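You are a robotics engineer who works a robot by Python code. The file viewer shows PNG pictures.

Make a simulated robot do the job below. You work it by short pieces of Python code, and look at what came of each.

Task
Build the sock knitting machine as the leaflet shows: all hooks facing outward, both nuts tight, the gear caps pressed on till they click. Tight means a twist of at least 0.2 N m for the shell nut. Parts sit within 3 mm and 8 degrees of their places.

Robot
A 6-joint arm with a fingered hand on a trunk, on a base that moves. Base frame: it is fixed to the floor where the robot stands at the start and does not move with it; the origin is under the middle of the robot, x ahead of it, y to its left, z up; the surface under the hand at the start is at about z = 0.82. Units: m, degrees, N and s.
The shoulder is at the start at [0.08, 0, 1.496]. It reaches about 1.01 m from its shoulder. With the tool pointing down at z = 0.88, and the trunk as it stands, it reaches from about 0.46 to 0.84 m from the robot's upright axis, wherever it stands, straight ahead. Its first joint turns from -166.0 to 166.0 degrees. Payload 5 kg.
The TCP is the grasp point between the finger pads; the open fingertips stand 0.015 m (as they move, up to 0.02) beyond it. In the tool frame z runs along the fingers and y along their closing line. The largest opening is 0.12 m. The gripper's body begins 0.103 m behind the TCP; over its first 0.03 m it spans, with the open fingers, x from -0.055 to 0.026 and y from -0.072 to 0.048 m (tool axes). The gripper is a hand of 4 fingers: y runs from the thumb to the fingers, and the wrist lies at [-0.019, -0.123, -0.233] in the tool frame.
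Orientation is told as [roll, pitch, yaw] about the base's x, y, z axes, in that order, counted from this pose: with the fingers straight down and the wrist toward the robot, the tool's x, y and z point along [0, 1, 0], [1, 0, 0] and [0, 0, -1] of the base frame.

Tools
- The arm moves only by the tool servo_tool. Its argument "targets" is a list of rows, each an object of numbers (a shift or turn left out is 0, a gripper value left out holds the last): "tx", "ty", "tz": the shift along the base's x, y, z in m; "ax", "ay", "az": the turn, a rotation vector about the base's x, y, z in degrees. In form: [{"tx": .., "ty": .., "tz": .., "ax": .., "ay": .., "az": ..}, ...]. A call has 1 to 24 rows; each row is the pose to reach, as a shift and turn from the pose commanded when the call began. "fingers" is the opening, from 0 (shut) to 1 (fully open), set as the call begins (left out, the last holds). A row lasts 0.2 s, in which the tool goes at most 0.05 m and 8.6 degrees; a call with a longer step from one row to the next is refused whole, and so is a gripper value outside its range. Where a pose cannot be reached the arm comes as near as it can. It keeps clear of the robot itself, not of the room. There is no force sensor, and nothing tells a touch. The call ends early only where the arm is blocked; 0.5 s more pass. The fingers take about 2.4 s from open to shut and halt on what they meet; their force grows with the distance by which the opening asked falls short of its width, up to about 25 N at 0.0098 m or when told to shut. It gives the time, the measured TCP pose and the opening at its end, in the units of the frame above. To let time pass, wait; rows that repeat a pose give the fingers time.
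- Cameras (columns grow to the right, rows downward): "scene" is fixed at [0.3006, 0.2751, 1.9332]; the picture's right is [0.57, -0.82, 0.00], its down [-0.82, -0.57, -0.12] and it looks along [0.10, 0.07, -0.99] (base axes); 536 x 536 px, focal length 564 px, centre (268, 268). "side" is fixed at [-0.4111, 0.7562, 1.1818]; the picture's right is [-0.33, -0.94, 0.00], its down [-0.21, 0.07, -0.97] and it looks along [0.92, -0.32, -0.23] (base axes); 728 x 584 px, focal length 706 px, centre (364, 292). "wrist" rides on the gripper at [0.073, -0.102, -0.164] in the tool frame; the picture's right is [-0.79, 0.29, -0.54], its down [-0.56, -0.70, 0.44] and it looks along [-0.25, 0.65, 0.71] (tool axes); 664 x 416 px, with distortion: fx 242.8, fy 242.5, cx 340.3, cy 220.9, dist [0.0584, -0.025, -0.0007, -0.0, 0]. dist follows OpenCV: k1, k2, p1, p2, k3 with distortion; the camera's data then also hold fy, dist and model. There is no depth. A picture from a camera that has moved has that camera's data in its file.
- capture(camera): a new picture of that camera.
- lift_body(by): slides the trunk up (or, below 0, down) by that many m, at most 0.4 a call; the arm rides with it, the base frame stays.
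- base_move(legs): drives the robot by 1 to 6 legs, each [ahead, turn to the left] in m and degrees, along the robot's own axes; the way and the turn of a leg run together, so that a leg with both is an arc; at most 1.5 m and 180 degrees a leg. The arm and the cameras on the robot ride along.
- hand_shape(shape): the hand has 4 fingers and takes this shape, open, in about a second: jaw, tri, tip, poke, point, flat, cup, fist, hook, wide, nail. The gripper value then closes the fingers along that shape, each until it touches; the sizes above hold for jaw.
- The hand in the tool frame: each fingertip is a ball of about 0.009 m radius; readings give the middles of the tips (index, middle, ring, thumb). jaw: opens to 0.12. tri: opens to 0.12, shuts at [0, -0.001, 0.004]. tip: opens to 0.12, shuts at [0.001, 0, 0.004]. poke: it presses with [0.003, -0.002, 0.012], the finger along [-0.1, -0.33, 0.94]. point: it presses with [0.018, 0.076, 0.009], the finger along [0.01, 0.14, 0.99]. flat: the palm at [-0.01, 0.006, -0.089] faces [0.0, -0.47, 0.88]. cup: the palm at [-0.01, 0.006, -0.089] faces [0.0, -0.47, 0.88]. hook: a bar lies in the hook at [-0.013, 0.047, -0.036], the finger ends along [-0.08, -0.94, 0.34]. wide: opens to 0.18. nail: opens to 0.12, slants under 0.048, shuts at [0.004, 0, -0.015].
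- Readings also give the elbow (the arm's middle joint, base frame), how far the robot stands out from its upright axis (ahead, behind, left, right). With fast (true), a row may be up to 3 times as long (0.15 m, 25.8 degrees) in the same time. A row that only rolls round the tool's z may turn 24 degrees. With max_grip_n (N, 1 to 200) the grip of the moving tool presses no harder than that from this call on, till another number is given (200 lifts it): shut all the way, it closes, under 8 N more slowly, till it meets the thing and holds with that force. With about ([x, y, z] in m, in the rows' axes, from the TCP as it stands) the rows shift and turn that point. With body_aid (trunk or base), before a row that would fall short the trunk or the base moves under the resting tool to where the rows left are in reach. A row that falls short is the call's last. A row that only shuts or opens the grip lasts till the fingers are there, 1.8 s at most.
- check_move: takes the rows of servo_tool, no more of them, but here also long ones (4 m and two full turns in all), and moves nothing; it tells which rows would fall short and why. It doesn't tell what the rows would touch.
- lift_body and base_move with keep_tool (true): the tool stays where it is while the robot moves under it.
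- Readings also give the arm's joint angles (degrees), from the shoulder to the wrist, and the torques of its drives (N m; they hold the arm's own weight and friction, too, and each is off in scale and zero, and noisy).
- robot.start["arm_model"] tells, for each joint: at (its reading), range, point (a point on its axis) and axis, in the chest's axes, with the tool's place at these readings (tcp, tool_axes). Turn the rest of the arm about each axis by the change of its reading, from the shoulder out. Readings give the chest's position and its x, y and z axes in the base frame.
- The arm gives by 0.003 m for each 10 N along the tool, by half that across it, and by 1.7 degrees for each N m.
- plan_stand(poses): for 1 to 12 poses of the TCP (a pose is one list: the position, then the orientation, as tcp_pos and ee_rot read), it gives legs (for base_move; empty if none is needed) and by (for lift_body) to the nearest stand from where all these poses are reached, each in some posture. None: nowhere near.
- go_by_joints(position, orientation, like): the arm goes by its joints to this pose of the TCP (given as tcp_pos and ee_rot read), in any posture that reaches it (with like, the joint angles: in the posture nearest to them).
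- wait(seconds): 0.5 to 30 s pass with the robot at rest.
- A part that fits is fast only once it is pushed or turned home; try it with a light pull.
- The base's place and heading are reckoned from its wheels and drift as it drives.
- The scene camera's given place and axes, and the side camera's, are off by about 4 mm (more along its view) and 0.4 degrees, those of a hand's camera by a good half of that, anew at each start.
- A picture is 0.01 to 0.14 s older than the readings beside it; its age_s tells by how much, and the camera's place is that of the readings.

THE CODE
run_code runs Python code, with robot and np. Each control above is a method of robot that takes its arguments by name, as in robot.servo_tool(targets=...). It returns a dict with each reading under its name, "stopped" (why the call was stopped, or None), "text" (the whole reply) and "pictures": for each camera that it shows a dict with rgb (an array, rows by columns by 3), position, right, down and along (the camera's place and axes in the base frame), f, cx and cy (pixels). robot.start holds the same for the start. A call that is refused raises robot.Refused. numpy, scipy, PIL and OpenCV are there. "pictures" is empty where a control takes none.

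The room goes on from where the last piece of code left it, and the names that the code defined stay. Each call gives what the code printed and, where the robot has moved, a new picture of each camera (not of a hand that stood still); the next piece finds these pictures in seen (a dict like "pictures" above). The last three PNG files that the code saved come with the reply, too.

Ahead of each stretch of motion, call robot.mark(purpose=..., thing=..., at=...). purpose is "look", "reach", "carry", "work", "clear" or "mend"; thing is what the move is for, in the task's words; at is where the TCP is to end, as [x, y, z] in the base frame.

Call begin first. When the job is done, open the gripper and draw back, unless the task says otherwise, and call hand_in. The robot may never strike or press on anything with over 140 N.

Request:
begin()

```text
The code runs in /workdir/runs/start0.
time_s: 0.0
tcp_pos: [0.3919, 0.4411, 1.0709]
ee_rot: [0.0, 0.0, 0.0]
grip_width: 0.1195
shape: jaw
fingertips: [[0.0081, 0.0678, 0.0038], [-0.0145, 0.0695, 0.0048], [-0.0359, 0.0691, 0.0001], [0.0003, -0.0692, 0.0019]]
joint angles: [-65.8, 19.3, 0.0, 108.9, -35.1, -107.5, 48.7]
joint torques: [-0.45, 18.21, 0.92, 9.2, -1.0, 0.85, 0.19]
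elbow: [0.1487, 0.1536, 1.1259]
trunk travel left (down, up): [-0.775, 0.065]
robot x, y, heading: [0.0029, -0.0032, 0.1]
stands out: [0.484, 0.296, 0.532, 0.338]
chest position: [0.0002, 0.0004, 1.4962]
chest axes: [[1.0, 0.0, -0.0001], [0.0, 1.0, -0.0001], [0.0001, 0.0001, 1.0]]
at 0 s; pictures: scene, wrist, side
```

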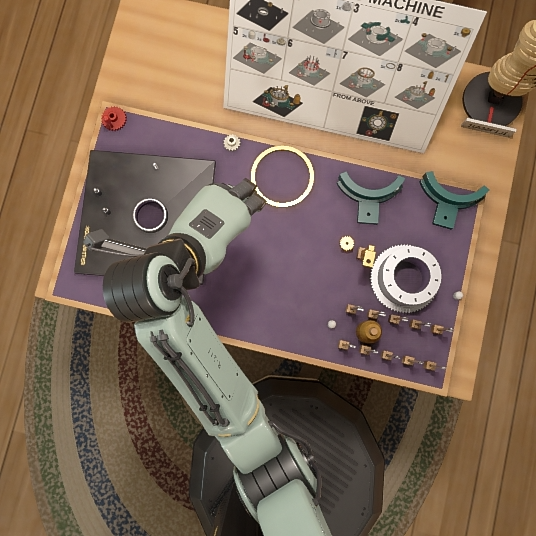

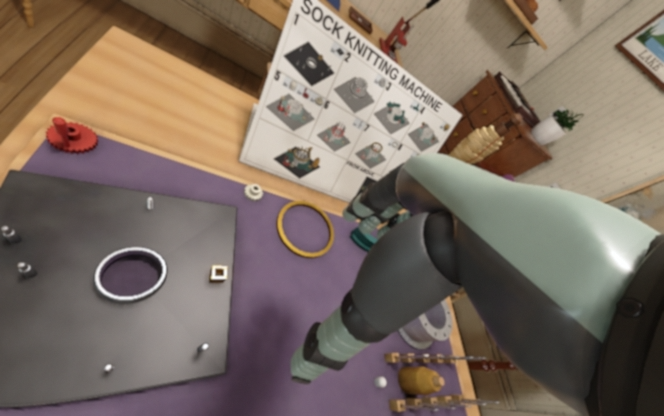

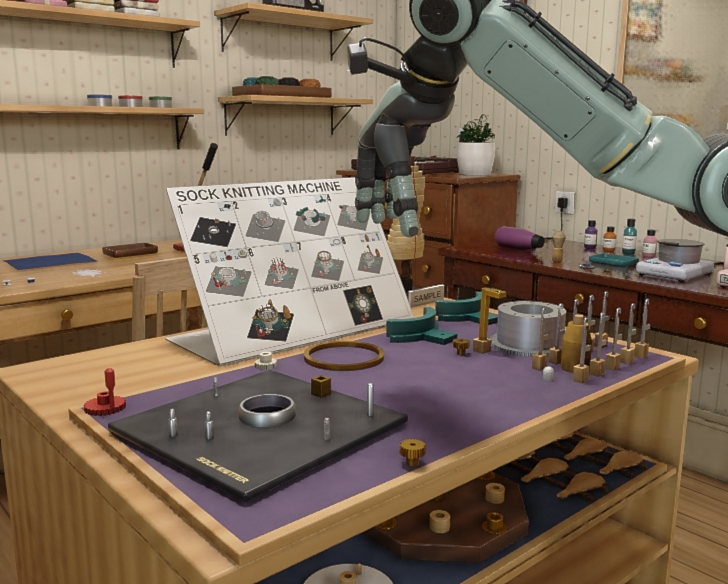

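```python
import cv2, os
from PIL import Image
print(os.getcwd())
S=robot.start
print(S.keys())
print(S['text'])
for k,v in S['pictures'].items():
    print(k,{a:(b if a!='rgb' else b.shape) for a,b in v.items()})
print(S['arm_model'])
def crop(p,box,s,name):
    im=Image.fromarray(p['rgb'] if isinstance(p,dict) else p).crop(box)
    im=im.resize((int(im.width*s),int(im.height*s)),Image.LANCZOS); im.save(name)
P=S['pictures']
crop(P['scene'],(215,0,495,160),5,'a.png')
crop(P['side'],(160,170,420,370),5,'b.png')
crop(P['wrist'],(230,0,470,210),5,'c.png')
```

```text
/workdir/runs/start0
dict_keys(['stopped', 'text', 'time_s', 'tcp_pos', 'ee_rot', 'grip_width', 'shape', 'fingertips', 'joint angles', 'joint torques', 'elbow', 'trunk travel left (down, up)', 'robot x, y, heading', 'stands out', 'chest position', 'chest axes', 'pictures', 'arm_model'])
time_s: 0.0
tcp_pos: [0.3919, 0.4411, 1.0709]
ee_rot: [0.0, 0.0, 0.0]
grip_width: 0.1195
shape: jaw
fingertips: [[0.0081, 0.0678, 0.0038], [-0.0145, 0.0695, 0.0048], [-0.0359, 0.0691, 0.0001], [0.0003, -0.0692, 0.0019]]
joint angles: [-65.8, 19.3, 0.0, 108.9, -35.1, -107.5, 48.7]
joint torques: [-0.45, 18.21, 0.92, 9.2, -1.0, 0.85, 0.19]
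elbow: [0.1487, 0.1536, 1.1259]
trunk travel left (down, up): [-0.775, 0.065]
robot x, y, heading: [0.0029, -0.0032, 0.1]
stands out: [0.484, 0.296, 0.532, 0.338]
chest position: [0.0002, 0.0004, 1.4962]
chest axes: [[1.0, 0.0, -0.0001], [0.0, 1.0, -0.0001], [0.0001, 0.0001, 1.0]]
scene {'position': array([0.3006, 0.2751, 1.9332]), 'right': array([ 0.5696, -0.8219,  0.    ]), 'down': array([-0.8159, -0.5654, -0.1206]), 'along': array([ 0.0992,  0.0687, -0.9927]), 'f': 564.5, 'cx': 268.0, 'cy': 268.0, 'age_s': 0.023, 'rgb': (536, 536, 3)}
wrist {'position': array([0.2906, 0.5129, 1.235 ]), 'right': array([ 0.289 , -0.7889,  0.5424]), 'down': array([-0.7005, -0.5604, -0.4419]), 'along': array([ 0.6527, -0.2522, -0.7145]), 'f': 242.8, 'cx': 340.3, 'cy': 220.9, 'fy': 242.5, 'dist': array([ 0.0584, -0.025 , -0.0007, -0.    ,  0.    ]), 'model': 'radial', 'age_s': 0.038, 'rgb': (416, 664, 3)}
side {'position': array([-0.4111,  0.7562,  1.1818]), 'right': array([-0.3319, -0.9433,  0.    ]), 'down': array([-0.2126,  0.0748, -0.9743]), 'along': array([ 0.9191, -0.3233, -0.2254]), 'f': 705.9, 'cx': 364.0, 'cy': 292.0, 'age_s': 0.05, 'rgb': (584, 728, 3)}
{'at': [-65.83, 19.33, 0.0, 108.89, -35.14, -107.49, 48.72], 'range': [[-164.0, 164.0], [-66.0, 124.0], [0.0, 0.0], [2.0, 147.0], [-164.0, 164.0], [-115.0, 115.0], [-172.0, 172.0]], 'point': [[0.0799, -0.0002, 0.1051], [0.0799, -0.0002, 0.0001], [0.0965, 0.0367, -0.1152], [0.1501, 0.1561, -0.3712], [0.1949, 0.2559, -0.3343], [0.2692, 0.4216, -0.1913], [0.3113, 0.4216, -0.2472]], 'axis': [[0.0001, 0.0001, -1.0], [0.9123, -0.4095, 0.0], [0.0, 0.0, 0.0], [0.9123, -0.4095, 0.0], [0.3216, 0.7166, 0.6189], [0.6003, -0.6598, 0.4521], [0.6018, 0.0003, -0.7987]], 'slides': [False, False, False, False, False, False, False], 'tcp': [0.3921,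 0.4411, -0.4243], 'tool_axes': [[-0.0001, 1.0, 0.0003], [1.0, 0.0001, 0.0], [0.0, 0.0003, -1.0]]}
at 0 s; pictures: a.png, b.png, c.png
```

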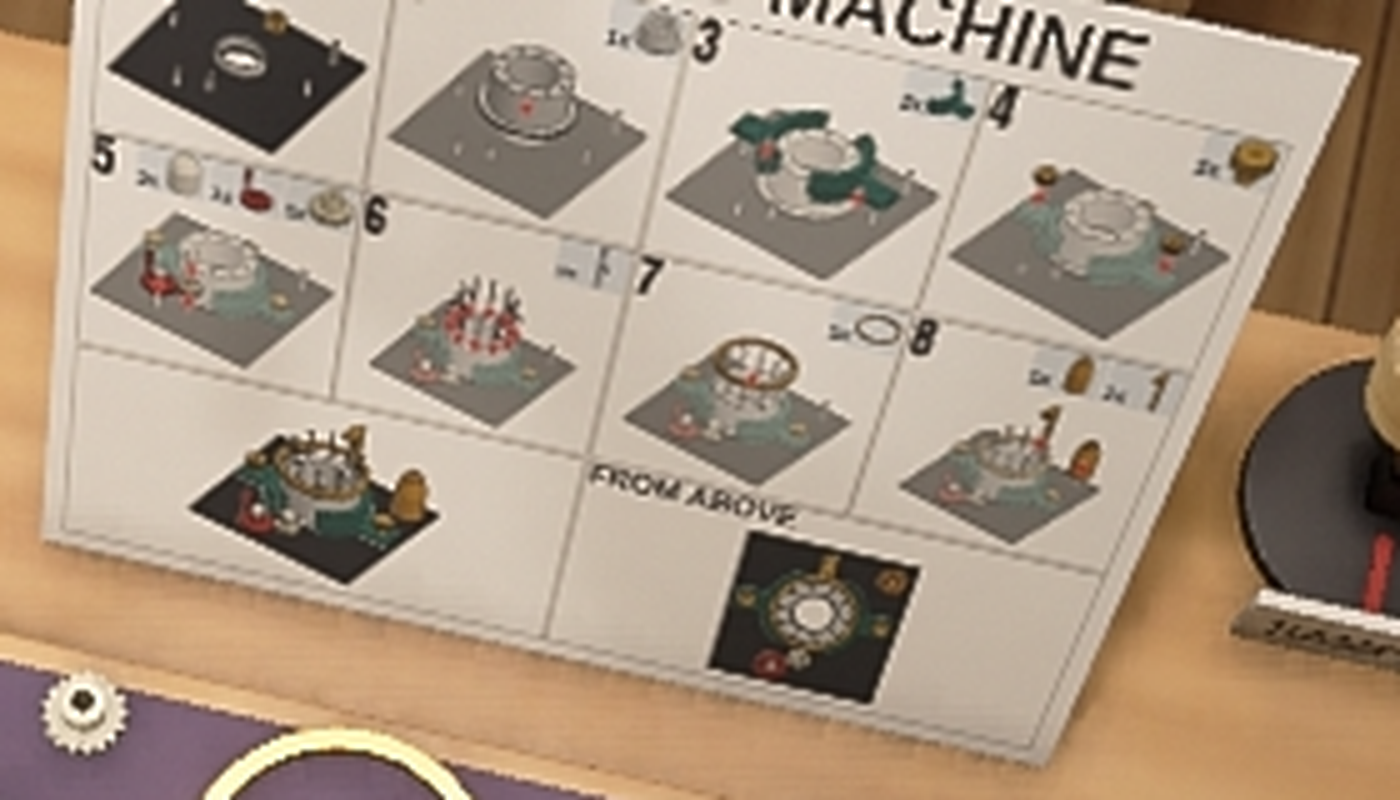

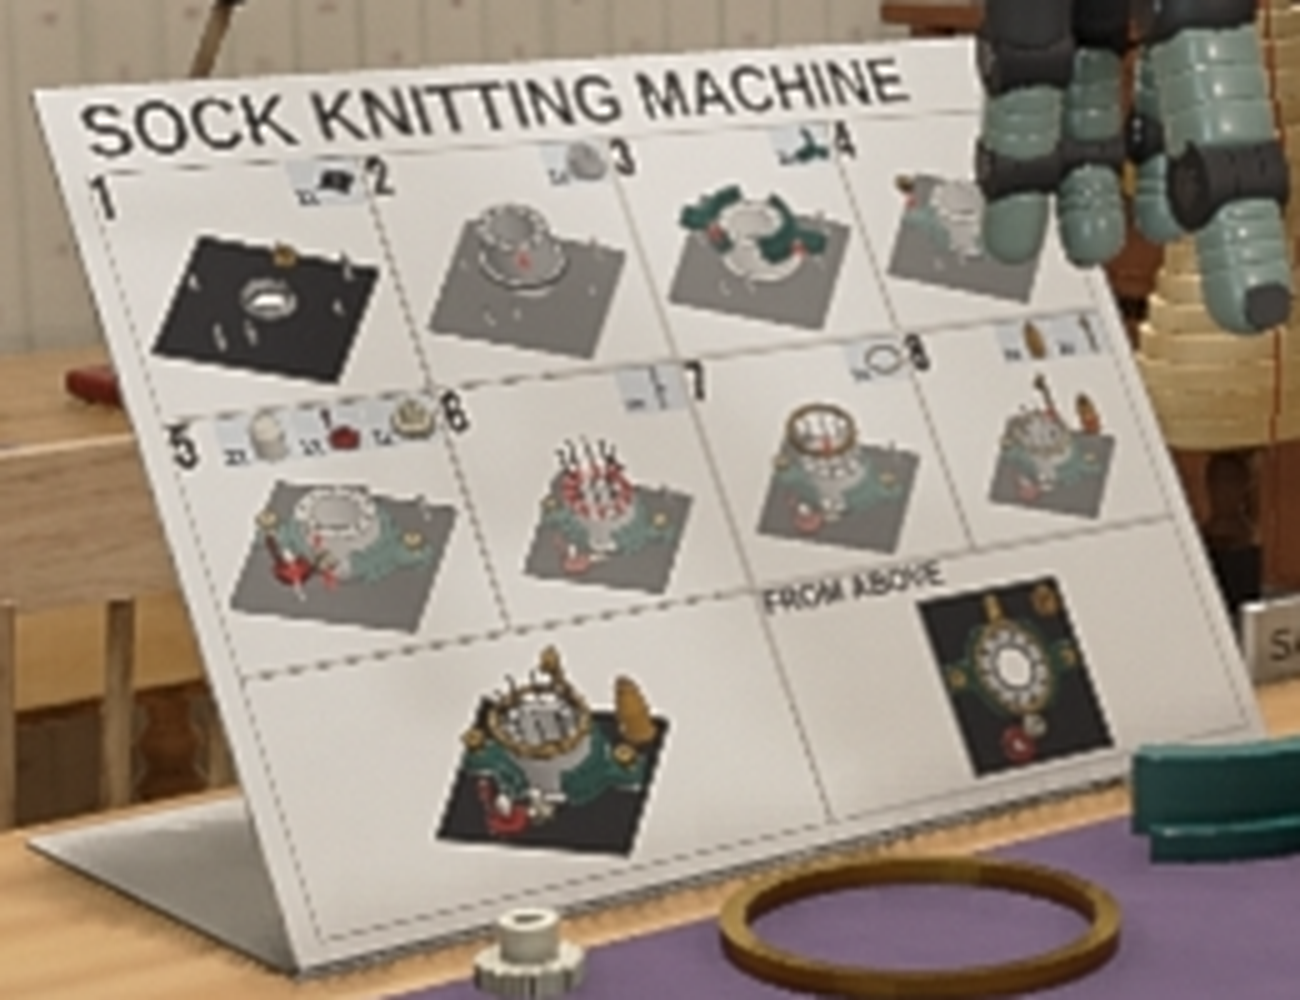

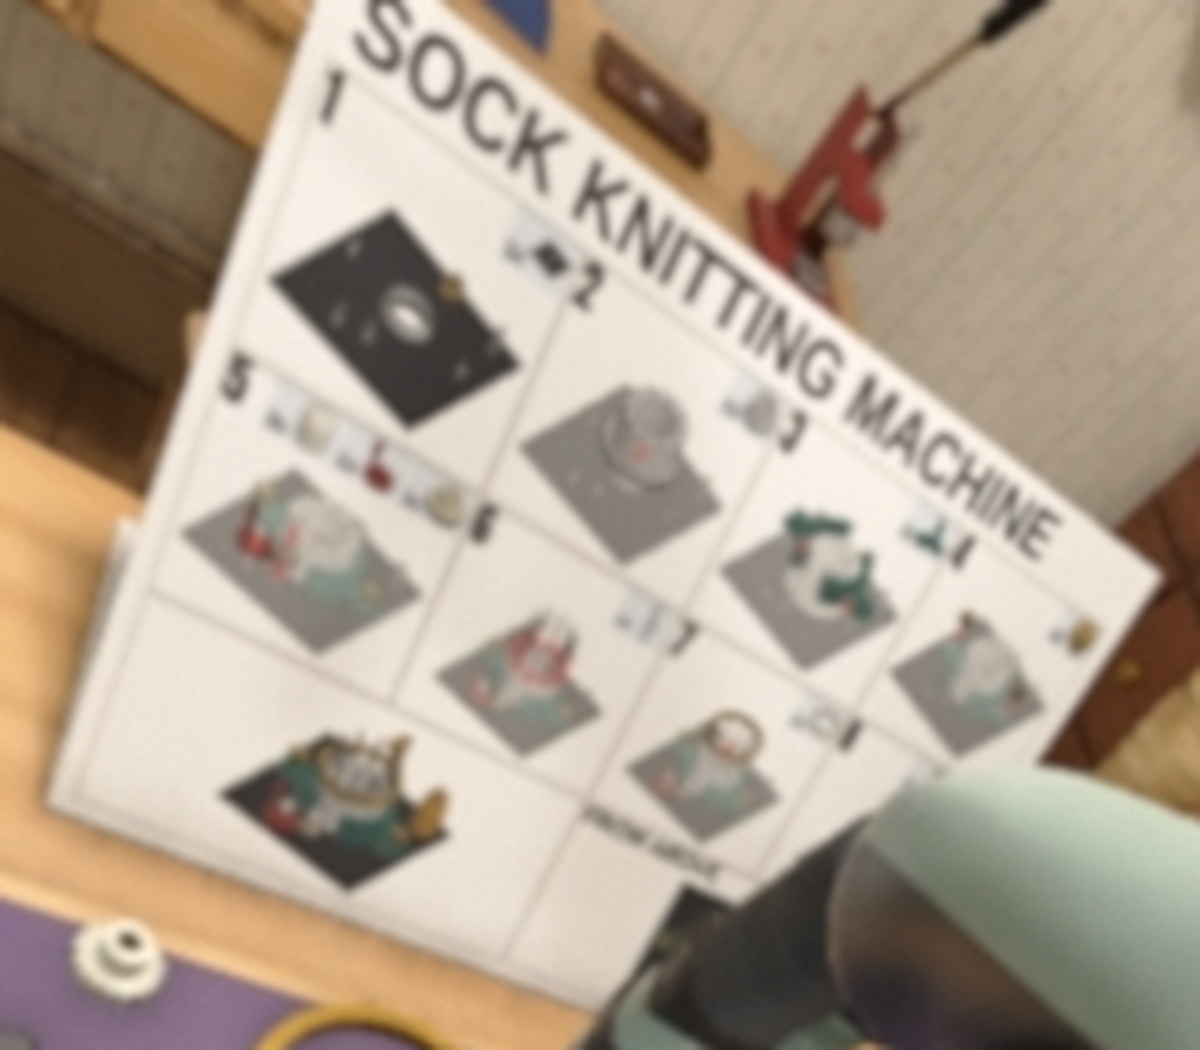

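```python
crop(P['scene'],(310,160,500,390),6,'a.png')
crop(P['side'],(370,270,670,400),5,'b.png')
crop(P['side'],(70,330,450,510),4,'c.png')
```

```text
at 0 s; pictures: a.png, b.png, c.png
```

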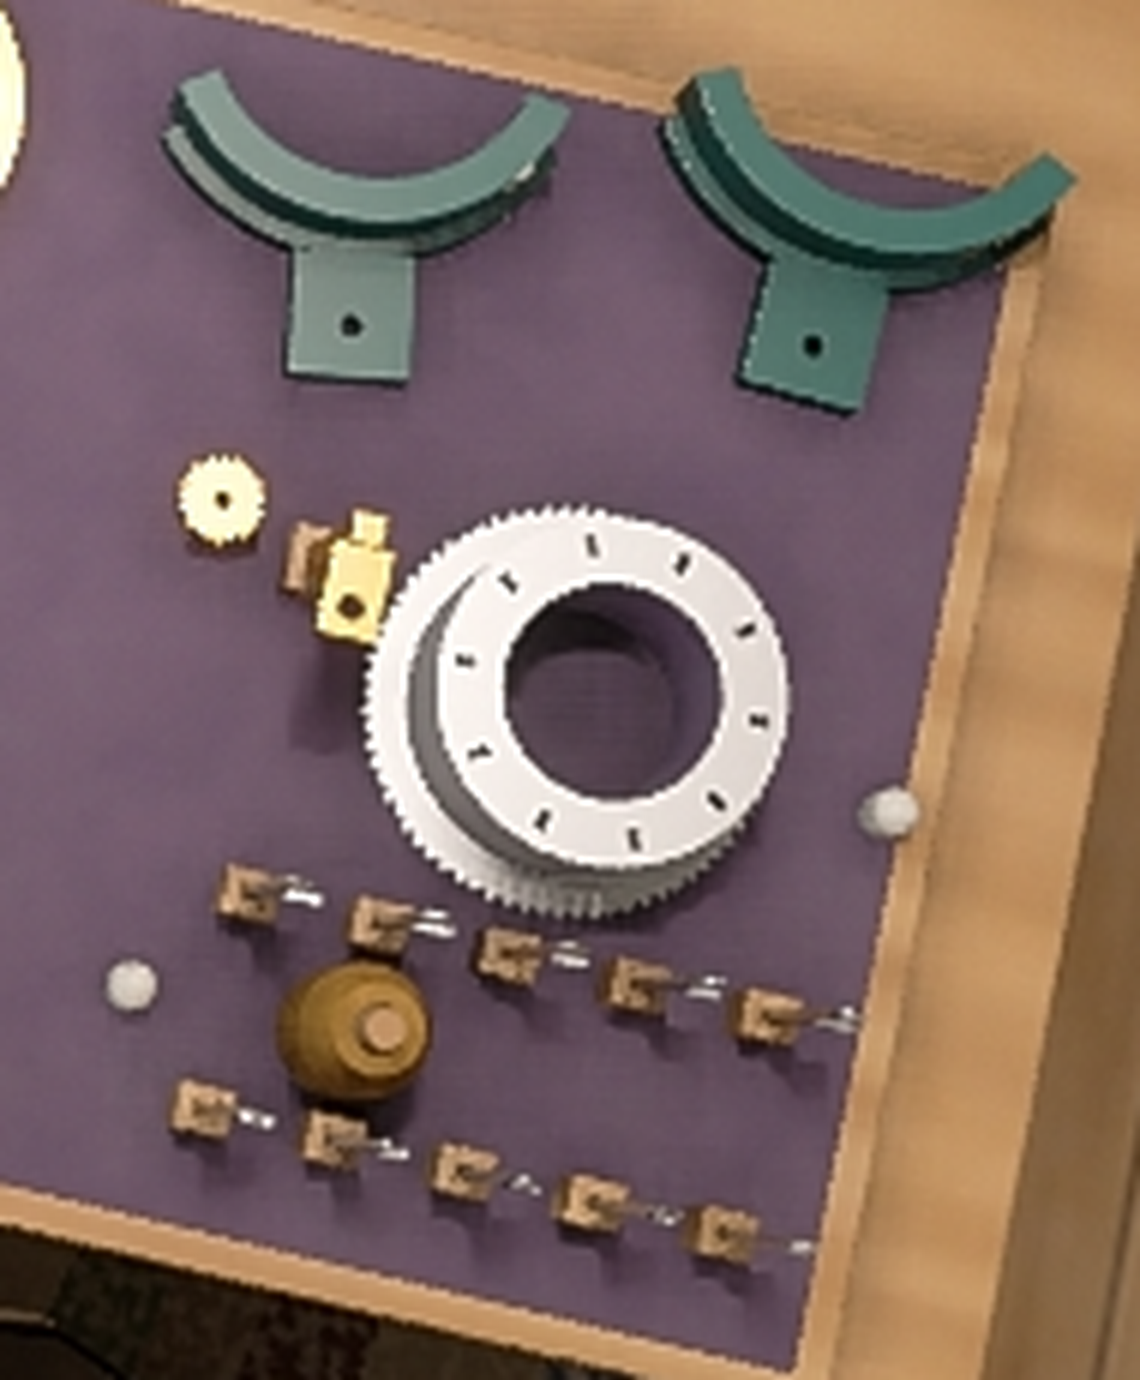

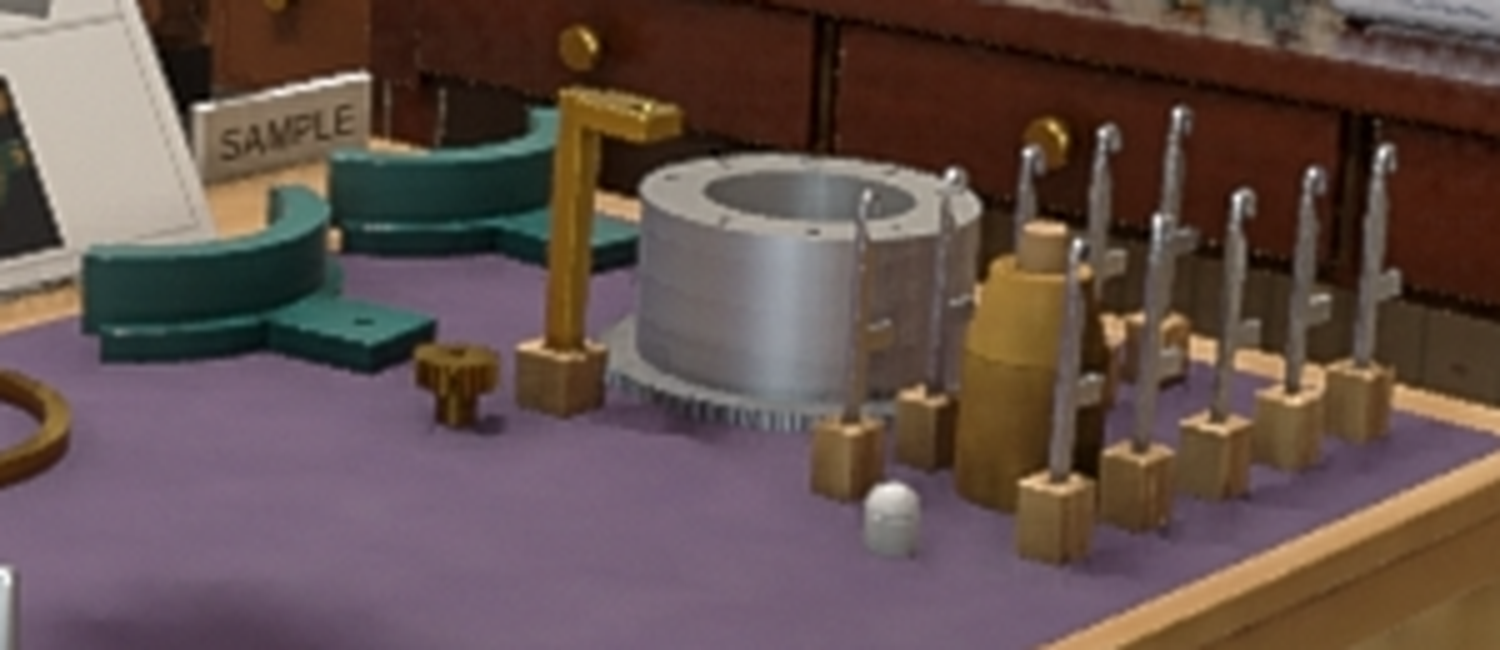

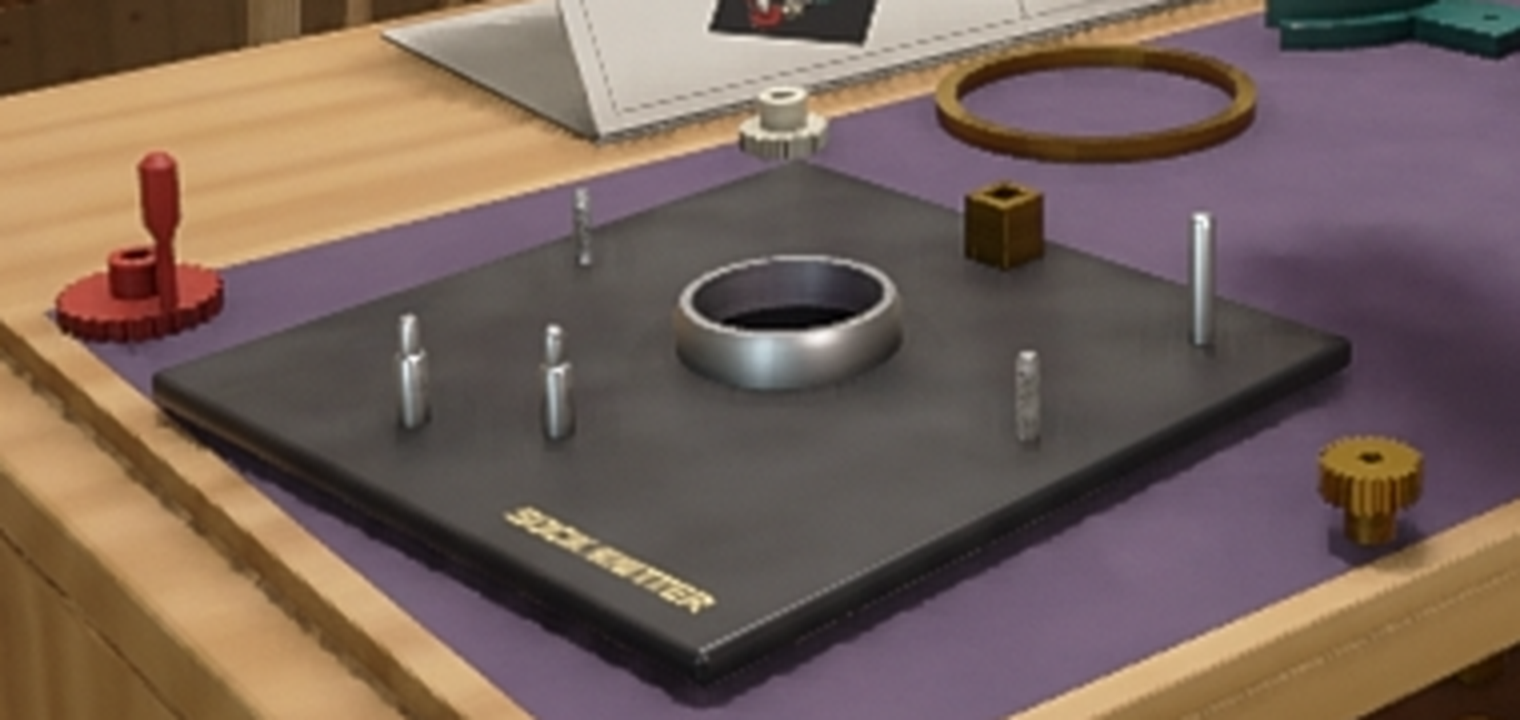

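```python
import time
from scipy.spatial.transform import Rotation as Rot
np.set_printoptions(precision=4,suppress=True,linewidth=160)
def camR(p): return np.array([p['right'],p['down'],p['along']],float)
def ray(p,uv):
    u,v=uv
    fy=p.get('fy',p['f'])
    if 'dist' in p:
        K=np.array([[p['f'],0,p['cx']],[0,fy,p['cy']],[0,0,1.]])
        x,y=cv2.undistortPoints(np.array([[[u,v]]],float),K,np.array(p['dist'],float))[0,0]
    else: x,y=(u-p['cx'])/p['f'],(v-p['cy'])/fy
    d=camR(p).T@np.array([x,y,1.]); return d/np.linalg.norm(d)
def onz(p,uv,z):
    d=ray(p,uv); o=np.array(p['position']); return o+d*(z-o[2])/d[2]
def proj(p,X):
    X=np.asarray(X,float); c=(X-np.array(p['position']))@camR(p).T
    x=c[...,0]/c[...,2]; y=c[...,1]/c[...,2]
    if 'dist' in p:
        k1,k2,p1,p2,k3=p['dist']; r2=x*x+y*y; g=1+k1*r2+k2*r2*r2+k3*r2**3
        x,y=x*g+2*p1*x*y+p2*(r2+2*x*x), y*g+p1*(r2+2*y*y)+2*p2*x*y
    return np.stack([p['f']*x+p['cx'],p.get('fy',p['f'])*y+p['cy']],-1)
def tri(obs):
    A=np.zeros((3,3));b=np.zeros(3)
    for p,uv in obs:
        d=ray(p,uv); M=np.eye(3)-np.outer(d,d); A+=M; b+=M@np.array(p['position'])
    X=np.linalg.solve(A,b)
    return X,[np.round(proj(p,X)-np.array(uv),1) for p,uv in obs]
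def avg(cam,n=8):
    ims=[];
    for i in range(n):
        r=robot.capture(camera=cam); p=r['pictures'][cam]; ims.append(p['rgb'].astype(np.float32))
    q=dict(p); q['f32']=np.mean(ims,0); q['rgb']=np.clip(q['f32']+.5,0,255).astype(np.uint8); q['sd']=np.std(ims,0).mean()
    return q
t=time.time()
sc0=avg('scene');sd0=avg('side');wr0=avg('wrist')
print(time.time()-t,sc0['sd'],sd0['sd'],wr0['sd'])
r=robot.capture(camera='scene');print(r['text'])
crop(sc0,(60,90,330,320),5,'a.png')
crop(wr0,(0,100,340,416),4,'b.png')
crop(sc0,(215,0,495,160),5,'c.png')
```

```text
16.063695192337036 0.6890491 0.7035391 5.0354943
taken
at 0 s; pictures: a.png, b.png, c.png
```

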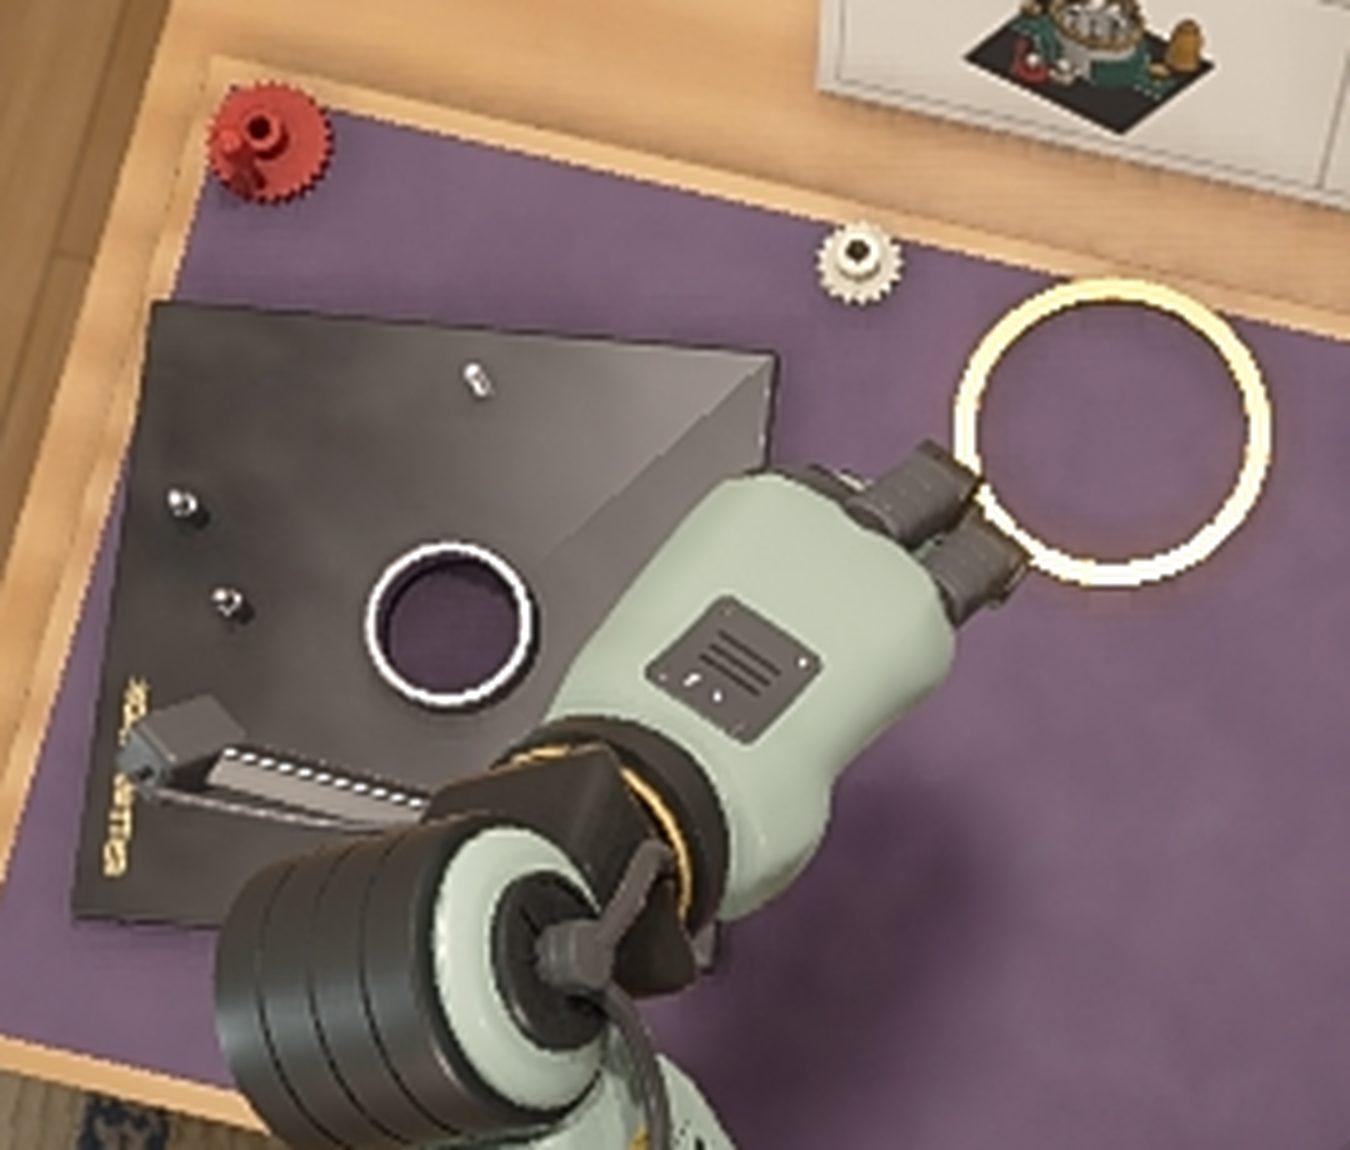

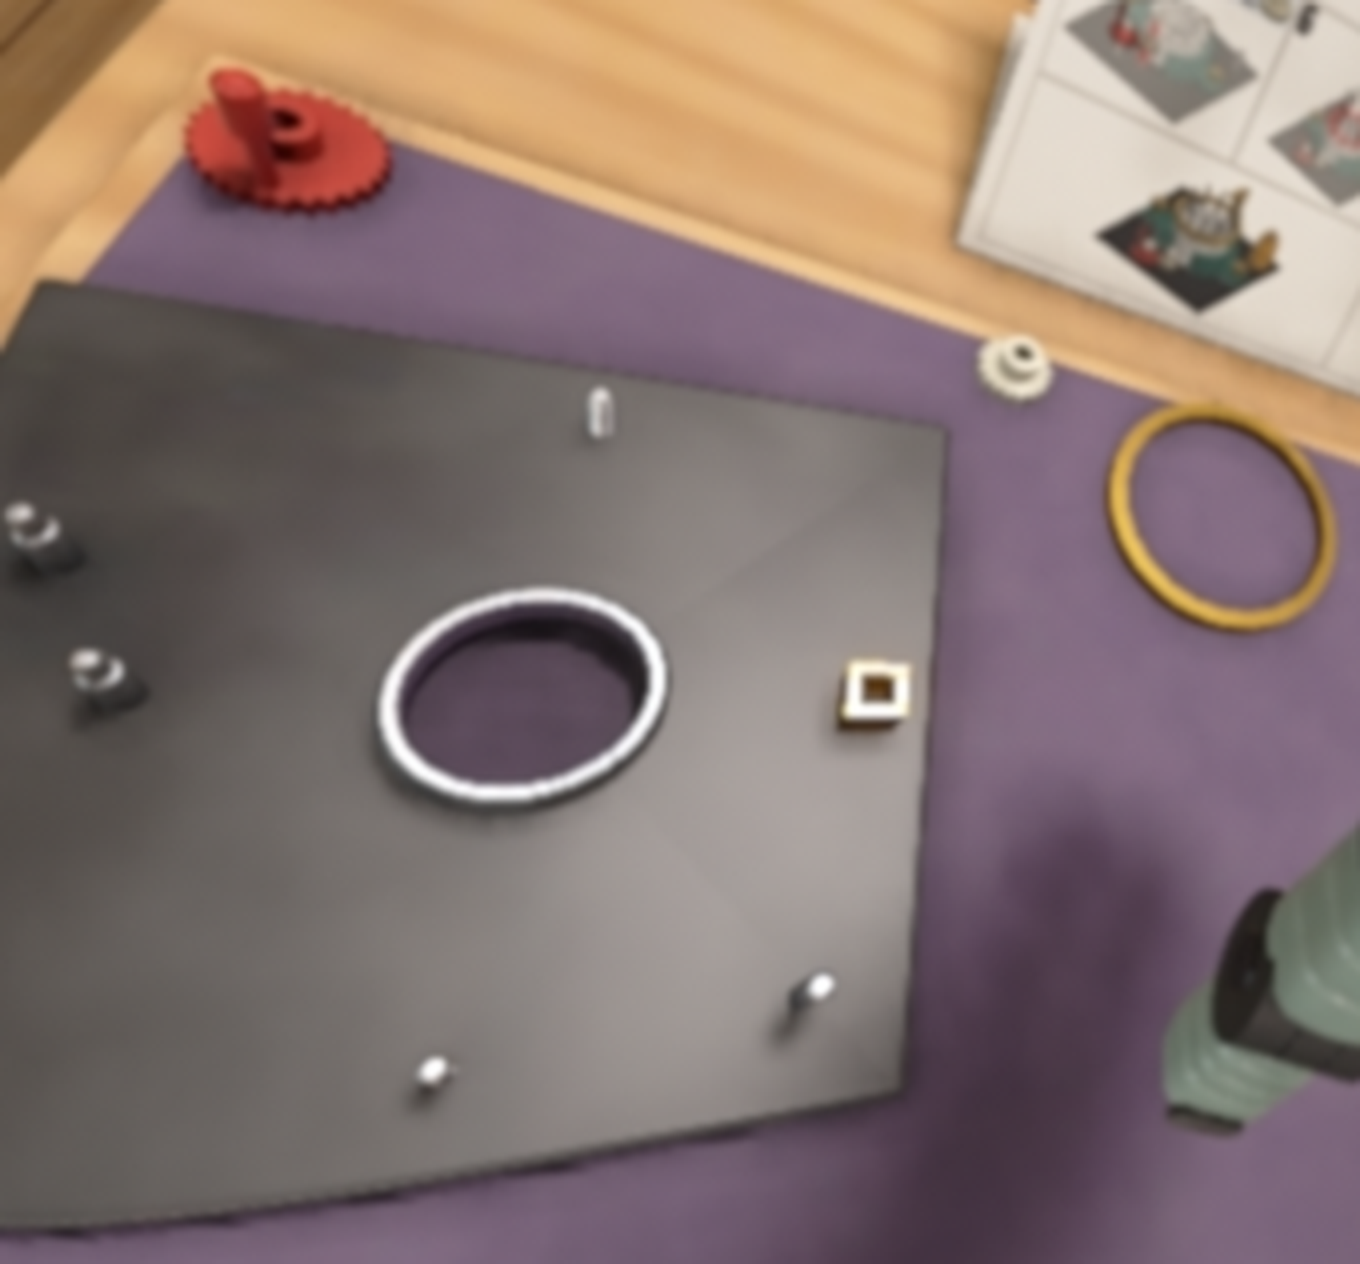

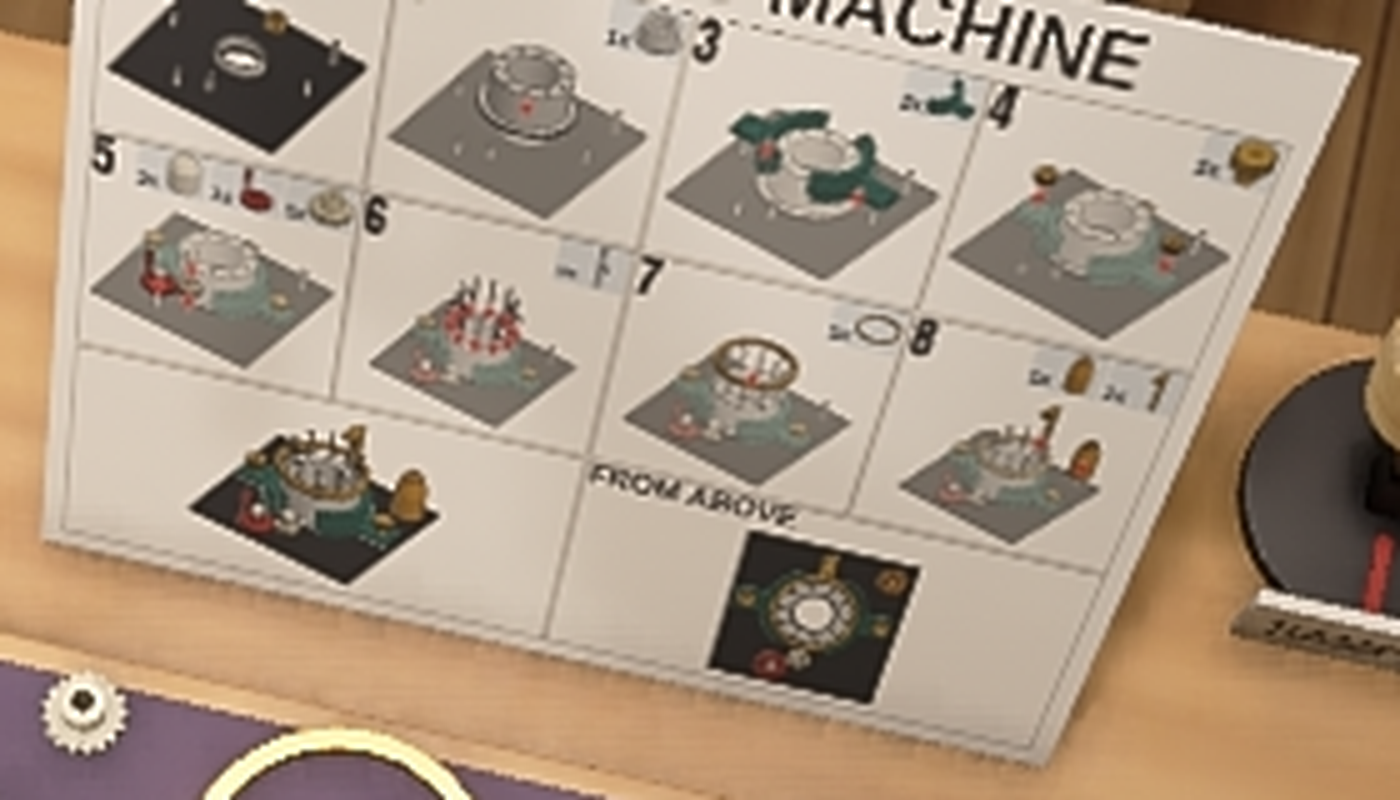

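```python
F0={
'hub':[(150,214.8),(267,404),(130.75,273.75)],
'studF':[(154.8,164.6),(215.5,377),(150,198.75)],
'postC':[(95.6,189.4),(172,408.75),(4.75,228.5)],
'postI':[(104.8,209.4),(208.25,411.5),(21.5,265)],
'idler':[(231.6,140),(265.75,353.5),(255.5,188.25)],
'crank':[(112,115.4),(103.5,393.75),(71.25,130.25)],
'ring':[(282.4,176.4),(344,353.75),(305.5,229.3)],
'studN':[None,(327,418.25),(108.25,367.5)],
'pin':[None,(370.75,383.5),(205.25,346.5)],
'sock':[None,(321,378),(219.25,272.25)],
'c1':[(90.4,150.2),(108.75,423.75),(10,170.5)],
'c2':[(215,161),(269.25,370),(236.75,207.5)],
'c3':[None,(407.5,415),(225.75,372.5)],
'c4':[(74.6,272.4),(245.5,493.75),None],
}
def a6(x,y): return (310+x/6,160+y/6)
def b5(x,y): return (370+x/5,270+y/5)
F0.update({
'cyl':[a6(613,692),b5(811,194),None],
'nutA':[a6(222,499),b5(457,353),None],
'masthole':[a6(350,606),b5(645,107),None],
'cone':[a6(382,1028),b5(1044,228),None],
'capA':[a6(133,985),b5(892,490),None],
'shellAhole':[a6(351,325),b5(362,321),None],
'blk1':[a6(252,893),b5(848,424),None],
'blk6':[a6(205,1108),b5(1056,482),None],
'blk10':[a6(728,1233),b5(1360,368),None],
'ndl1':[a6(305,893),b5(868,190),None],
'ndl10':[a6(803,1246),b5(1385,145),None],
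})
X0={}
for k,o in F0.items():
    X,res=tri([(p,uv) for p,uv in zip((sc0,sd0,wr0),o) if uv is not None]); X0[k]=X; print(k,X,res)
print(onz(sd0,(412.75,444.25),X0['nutA'][2]))
for n,uv in dict(shellB=a6(813,345),capB=a6(889,812)).items(): print(n,onz(sc0,uv,0.835))
```

```text
hub [0.366  0.5995 0.8629] [array([-0.7, -2.5]), array([4.1, 0.8]), array([-2.2,  0.8])]
studF [0.4514 0.6472 0.8735] [array([-0.4, -2.8]), array([4.2, 0.6]), array([-3. ,  0.8])]
postC [0.3464 0.709  0.8789] [array([-0.2, -2.6]), array([4.7, 1.4]), array([-5.1,  0.6])]
postI [0.3256 0.6719 0.8788] [array([-0.3, -3.1]), array([5. , 1.4]), array([-5.1,  1.5])]
idler [0.5792 0.5574 0.8561] [array([-0.7, -2. ]), array([3.2, 0.4]), array([-1.1,  0. ])]
crank [0.4871 0.7825 0.8544] [array([-0. , -2.5]), array([4.6, 1.3]), array([-4.7, -0.5])]
ring [0.5778 0.4359 0.842 ] [array([-1.4, -1.7]), array([3.1, 1. ]), array([ 0.2, -0.6])]
studN [0.2852 0.5519 0.8715] [array([2.1, 0.2]), array([-1.7, -1.8])]
pin [0.331  0.4846 0.8879] [array([ 1.6, -0.1]), array([-1.2, -1.3])]
sock [0.4153 0.5214 0.8699] [array([1.8, 0.2]), array([-1.1, -1.4])]
c1 [0.4059 0.7778 0.8467] [array([ 0.2, -2.3]), array([4.1, 1.2]), array([-5. ,  0.1])]
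c2 [0.5282 0.5621 0.8478] [array([-0.6, -2.4]), array([4.1, 0.4]), array([-1.8,  0. ])]
c3 [0.3201 0.4417 0.8464] [array([ 1.3, -0.2]), array([-0.9, -1. ])]
c4 [0.1901 0.6574 0.8483] [array([-1.5, -1.9]), array([4.7, 1.2])]
cyl [0.5473 0.1238 0.8957] [array([-1. , -2.3]), array([2.7, 0.2])]
nutA [0.537  0.2559 0.8577] [array([-1.1, -2.2]), array([3. , 0.4])]
masthole [0.5138 0.2076 0.9384] [array([-0.8, -1.9]), array([2.3, 0.2])]
cone [0.4186 0.1287 0.9173] [array([-0.9, -2.4]), array([3.2, 0.1])]
capA [0.3925 0.1923 0.8528] [array([-1. , -2.6]), array([3.7, 0.3])]
shellAhole [0.6111 0.253  0.8471] [array([-1.1, -2.2]), array([2.8, 0.4])]
blk1 [0.4377 0.1777 0.8568] [array([-1. , -2.5]), array([3.5, 0.3])]
blk6 [0.3731 0.1522 0.8571] [array([-0.9, -2.5]), array([3.6, 0.2])]
blk10 [ 0.4343 -0.0043  0.8567] [array([-0.9, -2.6]), array([ 3.3, -0. ])]
ndl1 [0.4388 0.1729 0.9273] [array([-1.4, -3.6]), array([4.7, 0.2])]
ndl10 [ 0.4348 -0.006   0.9279] [array([-0.9, -2.6]), array([ 3.1, -0.1])]
[0.2217 0.4791 0.8577]
shellB [0.6935 0.1195 0.835 ]
capB [0.5773 0.016  0.835 ]
at 0 s; pictures: none, as the robot has not moved
```

```python
from scipy.optimize import least_squares
AM=S['arm_model']
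JI=[0,1,3,4,5,6]
R0=np.array([[0,1,0],[1,0,0],[0,0,-1.]])  # columns = tool axes in base at rpy 0
def Rrpy(rpy): return Rot.from_euler('xyz',rpy,degrees=True).as_matrix()@R0
def rpy_of(R): return Rot.from_matrix(R@R0.T).as_euler('xyz',degrees=True)
def Ryaw(y): return Rrpy([0,0,y])
def fk(q,chest=(0,0,1.4962),pts=False):
    R=np.eye(3);t=np.zeros(3);PP=[]
    for i in JI:
        a=np.array(AM['axis'][i]);a/=np.linalg.norm(a);p=np.array(AM['point'][i])
        PP.append(R@p+t+chest)
        Ri=Rot.from_rotvec(a*np.radians(q[i]-AM['at'][i])).as_matrix()
        t=t+R@(p-Ri@p);R=R@Ri
    pos=R@np.array(AM['tcp'])+t+chest; Rt=R@np.array(AM['tool_axes']).T
    return (pos,Rt,PP) if pts else (pos,Rt)
def ik(pos,R,q0,chest=(0,0,1.4962)):
    q0=np.array(q0,float)
    def f(x):
        q=q0.copy();q[JI]=x;p,Rt=fk(q,chest)
        return np.r_[(p-pos)*1000,Rot.from_matrix(Rt@R.T).as_rotvec()*300]
    s=least_squares(f,q0[JI]);q=q0.copy();q[JI]=s.x
    return q,np.linalg.norm(s.fun)
def inlim(q,m=0): return all(AM['range'][i][0]+m<=q[i]<=AM['range'][i][1]-m for i in JI)
qS=np.array(S['joint angles'])
def sweep(pos,cz,yaw0):
    out={}
    q,_=ik(np.array(pos),Ryaw(yaw0),[-yaw0,10,0,90,0,-70,0],(0,0,cz)); q00=q.copy()
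    for sg in(1,-1):
        q=q00.copy()
        for d in range(0,211,15):
            y=yaw0+sg*d
            q,e=ik(np.array(pos),Ryaw(y),q,(0,0,cz)); out[y]=(q.copy(),e)
    return out
for name,pos,y0 in [('hub',(0.366,0.6,0.97),60),('ndl',(0.40,0.08,0.91),15)]:
  for cz in (1.496,1.56):
    print(name,cz)
    o=sweep(pos,cz,y0)
    for y in sorted(o)[::2]: print('  ',y,np.round(o[y][0][JI]),round(o[y][1],1),inlim(o[y][0]))
```

```text
hub 1.496
   -150 [ -61.   64.   12.   18. -100.  210.] 61.1 False
   -120 [ -65.   64.   12.    3. -105.  185.] 68.2 False
   -90 [ -70.   64.   12.  -13. -104.  159.] 55.2 True
   -60 [-73.  62.  12. -26. -97. 135.] 24.9 True
   -30 [-75.  48.  40. -36. -98. 103.] 0.0 True
   0 [-74.  34.  66. -35. -89.  71.] 0.0 True
   30 [-70.  27.  79. -23. -77.  40.] 0.0 True
   60 [-63.  25.  82.  -2. -70.   4.] 0.0 True
   90 [-57.  28.  76.  20. -73. -33.] 0.0 True
   120 [-54.  38.  60.  34. -82. -66.] 0.0 True
   150 [ -54.   55.   25.   37.  -86. -100.] 0.0 True
   180 [ -57.   63.   12.   30.  -92. -127.] 35.5 True
   210 [ -61.   64.   12.   18. -100. -150.] 61.1 True
   240 [ -65.   64.   12.    3. -105. -175.] 68.2 False
   270 [ -70.   64.   12.  -13. -104. -201.] 55.2 False
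hub 1.56
   -150 [-61.  60.  12.  18. -94. 208.] 79.6 False
   -120 [-65.  60.  12.   3. -98. 184.] 86.4 False
   -90 [-70.  59.  12. -12. -97. 160.] 74.0 True
   -60 [-73.  58.  12. -26. -91. 137.] 44.8 True
   -30 [-75.  56.  12. -36. -81. 115.] 4.2 True
   0 [-74.  35.  54. -36. -80.  78.] 0.0 True
   30 [-70.  26.  69. -25. -67.  44.] 0.0 True
   60 [-63.  24.  73.  -2. -60.   4.] 0.0 True
   90 [-57.  28.  66.  21. -63. -37.] 0.0 True
   120 [-54.  39.  47.  35. -72. -73.] 0.0 True
   150 [ -54.   57.   12.   38.  -75. -108.] 17.1 True
   180 [ -57.   59.   12.   30.  -86. -129.] 55.0 True
   210 [ -61.   60.   12.   18.  -94. -152.] 79.6 True
   240 [ -65.   60.   12.    3.  -98. -176.] 86.4 False
   270 [ -70.   59.   12.  -12.  -97. -200.] 74.0 False
ndl 1.496
   -195 [  -9.   10.   93.   20. -136.  214.] 0.0 False
   -165 [ -17.   11.   93.    2. -140.  183.] 0.0 False
   -135 [ -25.    8.   96.  -18. -138.  150.] 0.0 False
   -105 [ -31.    2.  103.  -32. -129.  121.] 0.0 False
   -75 [ -36.   -6.  112.  -38. -115.   97.] 0.0 False
   -45 [-35. -15. 120. -37. -96.  73.] 0.0 True
   -15 [-25. -23. 126. -24. -74.  41.] 0.0 True
   15 [ -8. -24. 126.   5. -65.  -7.] 0.0 True
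   45 [  5. -18. 122.  28. -80. -49.] 0.0 True
   75 [  8.  -9. 115.  37. -98. -75.] 0.0 True
   105 [   5.   -1.  106.   38. -115.  -97.] 0.0 True
   135 [  -1.    6.   98.   33. -127. -119.] 0.0 False
   165 [  -9.   10.   93.   20. -136. -146.] 0.0 False
   195 [ -17.   11.   93.    2. -140. -177.] 0.0 False
   225 [ -25.    8.   96.  -18. -138. -210.] 0.0 False
ndl 1.56
   -195 [  -9.   10.   83.   17. -126.  210.] 0.0 False
   -165 [ -17.   10.   82.    1. -129.  182.] 0.0 False
   -135 [ -25.    7.   86.  -15. -128.  154.] 0.0 False
   -105 [ -31.    1.   93.  -29. -120.  128.] 0.0 False
   -75 [ -36.   -7.  102.  -36. -106.  104.] 0.0 True
   -45 [-35. -16. 110. -36. -87.  80.] 0.0 True
   -15 [-25. -23. 115. -26. -64.  46.] 0.0 True
   15 [ -8. -24. 116.   5. -55.  -8.] 0.0 True
   45 [  5. -19. 112.  29. -70. -54.] 0.0 True
   75 [  8. -10. 105.  37. -90. -82.] 0.0 True
   105 [   5.   -1.   96.   36. -106. -103.] 0.0 True
   135 [  -1.    6.   88.   29. -118. -126.] 0.0 False
   165 [  -9.   10.   83.   17. -126. -150.] 0.0 False
   195 [ -17.   10.   82.    1. -129. -178.] 0.0 False
   225 [ -25.    7.   86.  -15. -128. -206.] 0.0 False
at 0 s; pictures: none, as the robot has not moved
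```

```python
def rectify(p,quad,W,H,name=None,interp=cv2.INTER_LANCZOS4):
    src=np.array(quad,np.float32)-0.5
    dst=np.array([[0,0],[W,0],[W,H],[0,H]],np.float32)
    M=cv2.getPerspectiveTransform(src,dst)
    im=cv2.warpPerspective(p['rgb'],M,(W,H),flags=interp)
    if name: Image.fromarray(im).save(name)
    return im
qa=[(215+x/5,y/5) for x,y in [(748,531),(921,567),(872,704),(706,667)]]
qb=[(160+x/5,170+y/5) for x,y in [(915,601),(1057,574),(1114,747),(975,779)]]
A=rectify(sc0,qa,700,700);B=rectify(sd0,qb,700,700)
Image.fromarray(np.hstack([A,B])).save('a.png')
for im in(A,B):
    g=im.astype(float).mean(2)
    for cy in (330,340):
      cx=350
      th=np.radians(np.arange(0,360,1.));out=[]
      for r in (100,115,130,145):
        v=cv2.remap(g.astype(np.float32),(cx+r*np.cos(th)).astype(np.float32)[None],(cy-r*np.sin(th)).astype(np.float32)[None],cv2.INTER_LINEAR)[0]
        c=np.mean(-v*np.exp(1j*10*th)); out.append((round(abs(c),1),round(np.degrees(np.angle(c))/10,1)))
      print(cy,out)
crop(sc0,(240,70,320,125),16,'b.png')
crop(sd0,(235,290,315,350),16,'c.png')
```

```text
330 [(np.float64(2.8), np.float64(1.0)), (np.float64(8.8), np.float64(-0.3)), (np.float64(14.6), np.float64(-1.1)), (np.float64(9.7), np.float64(-1.4))]
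340 [(np.float64(1.4), np.float64(0.5)), (np.float64(3.5), np.float64(-1.7)), (np.float64(7.9), np.float64(-2.3)), (np.float64(6.2), np.float64(-2.4))]
330 [(np.float64(3.8), np.float64(2.2)), (np.float64(6.7), np.float64(1.3)), (np.float64(8.7), np.float64(-0.1)), (np.float64(7.2), np.float64(0.0))]
340 [(np.float64(2.7), np.float64(2.8)), (np.float64(2.7), np.float64(1.5)), (np.float64(1.9), np.float64(4.2)), (np.float64(2.5), np.float64(0.6))]
at 0 s; pictures: a.png, b.png, c.png
```

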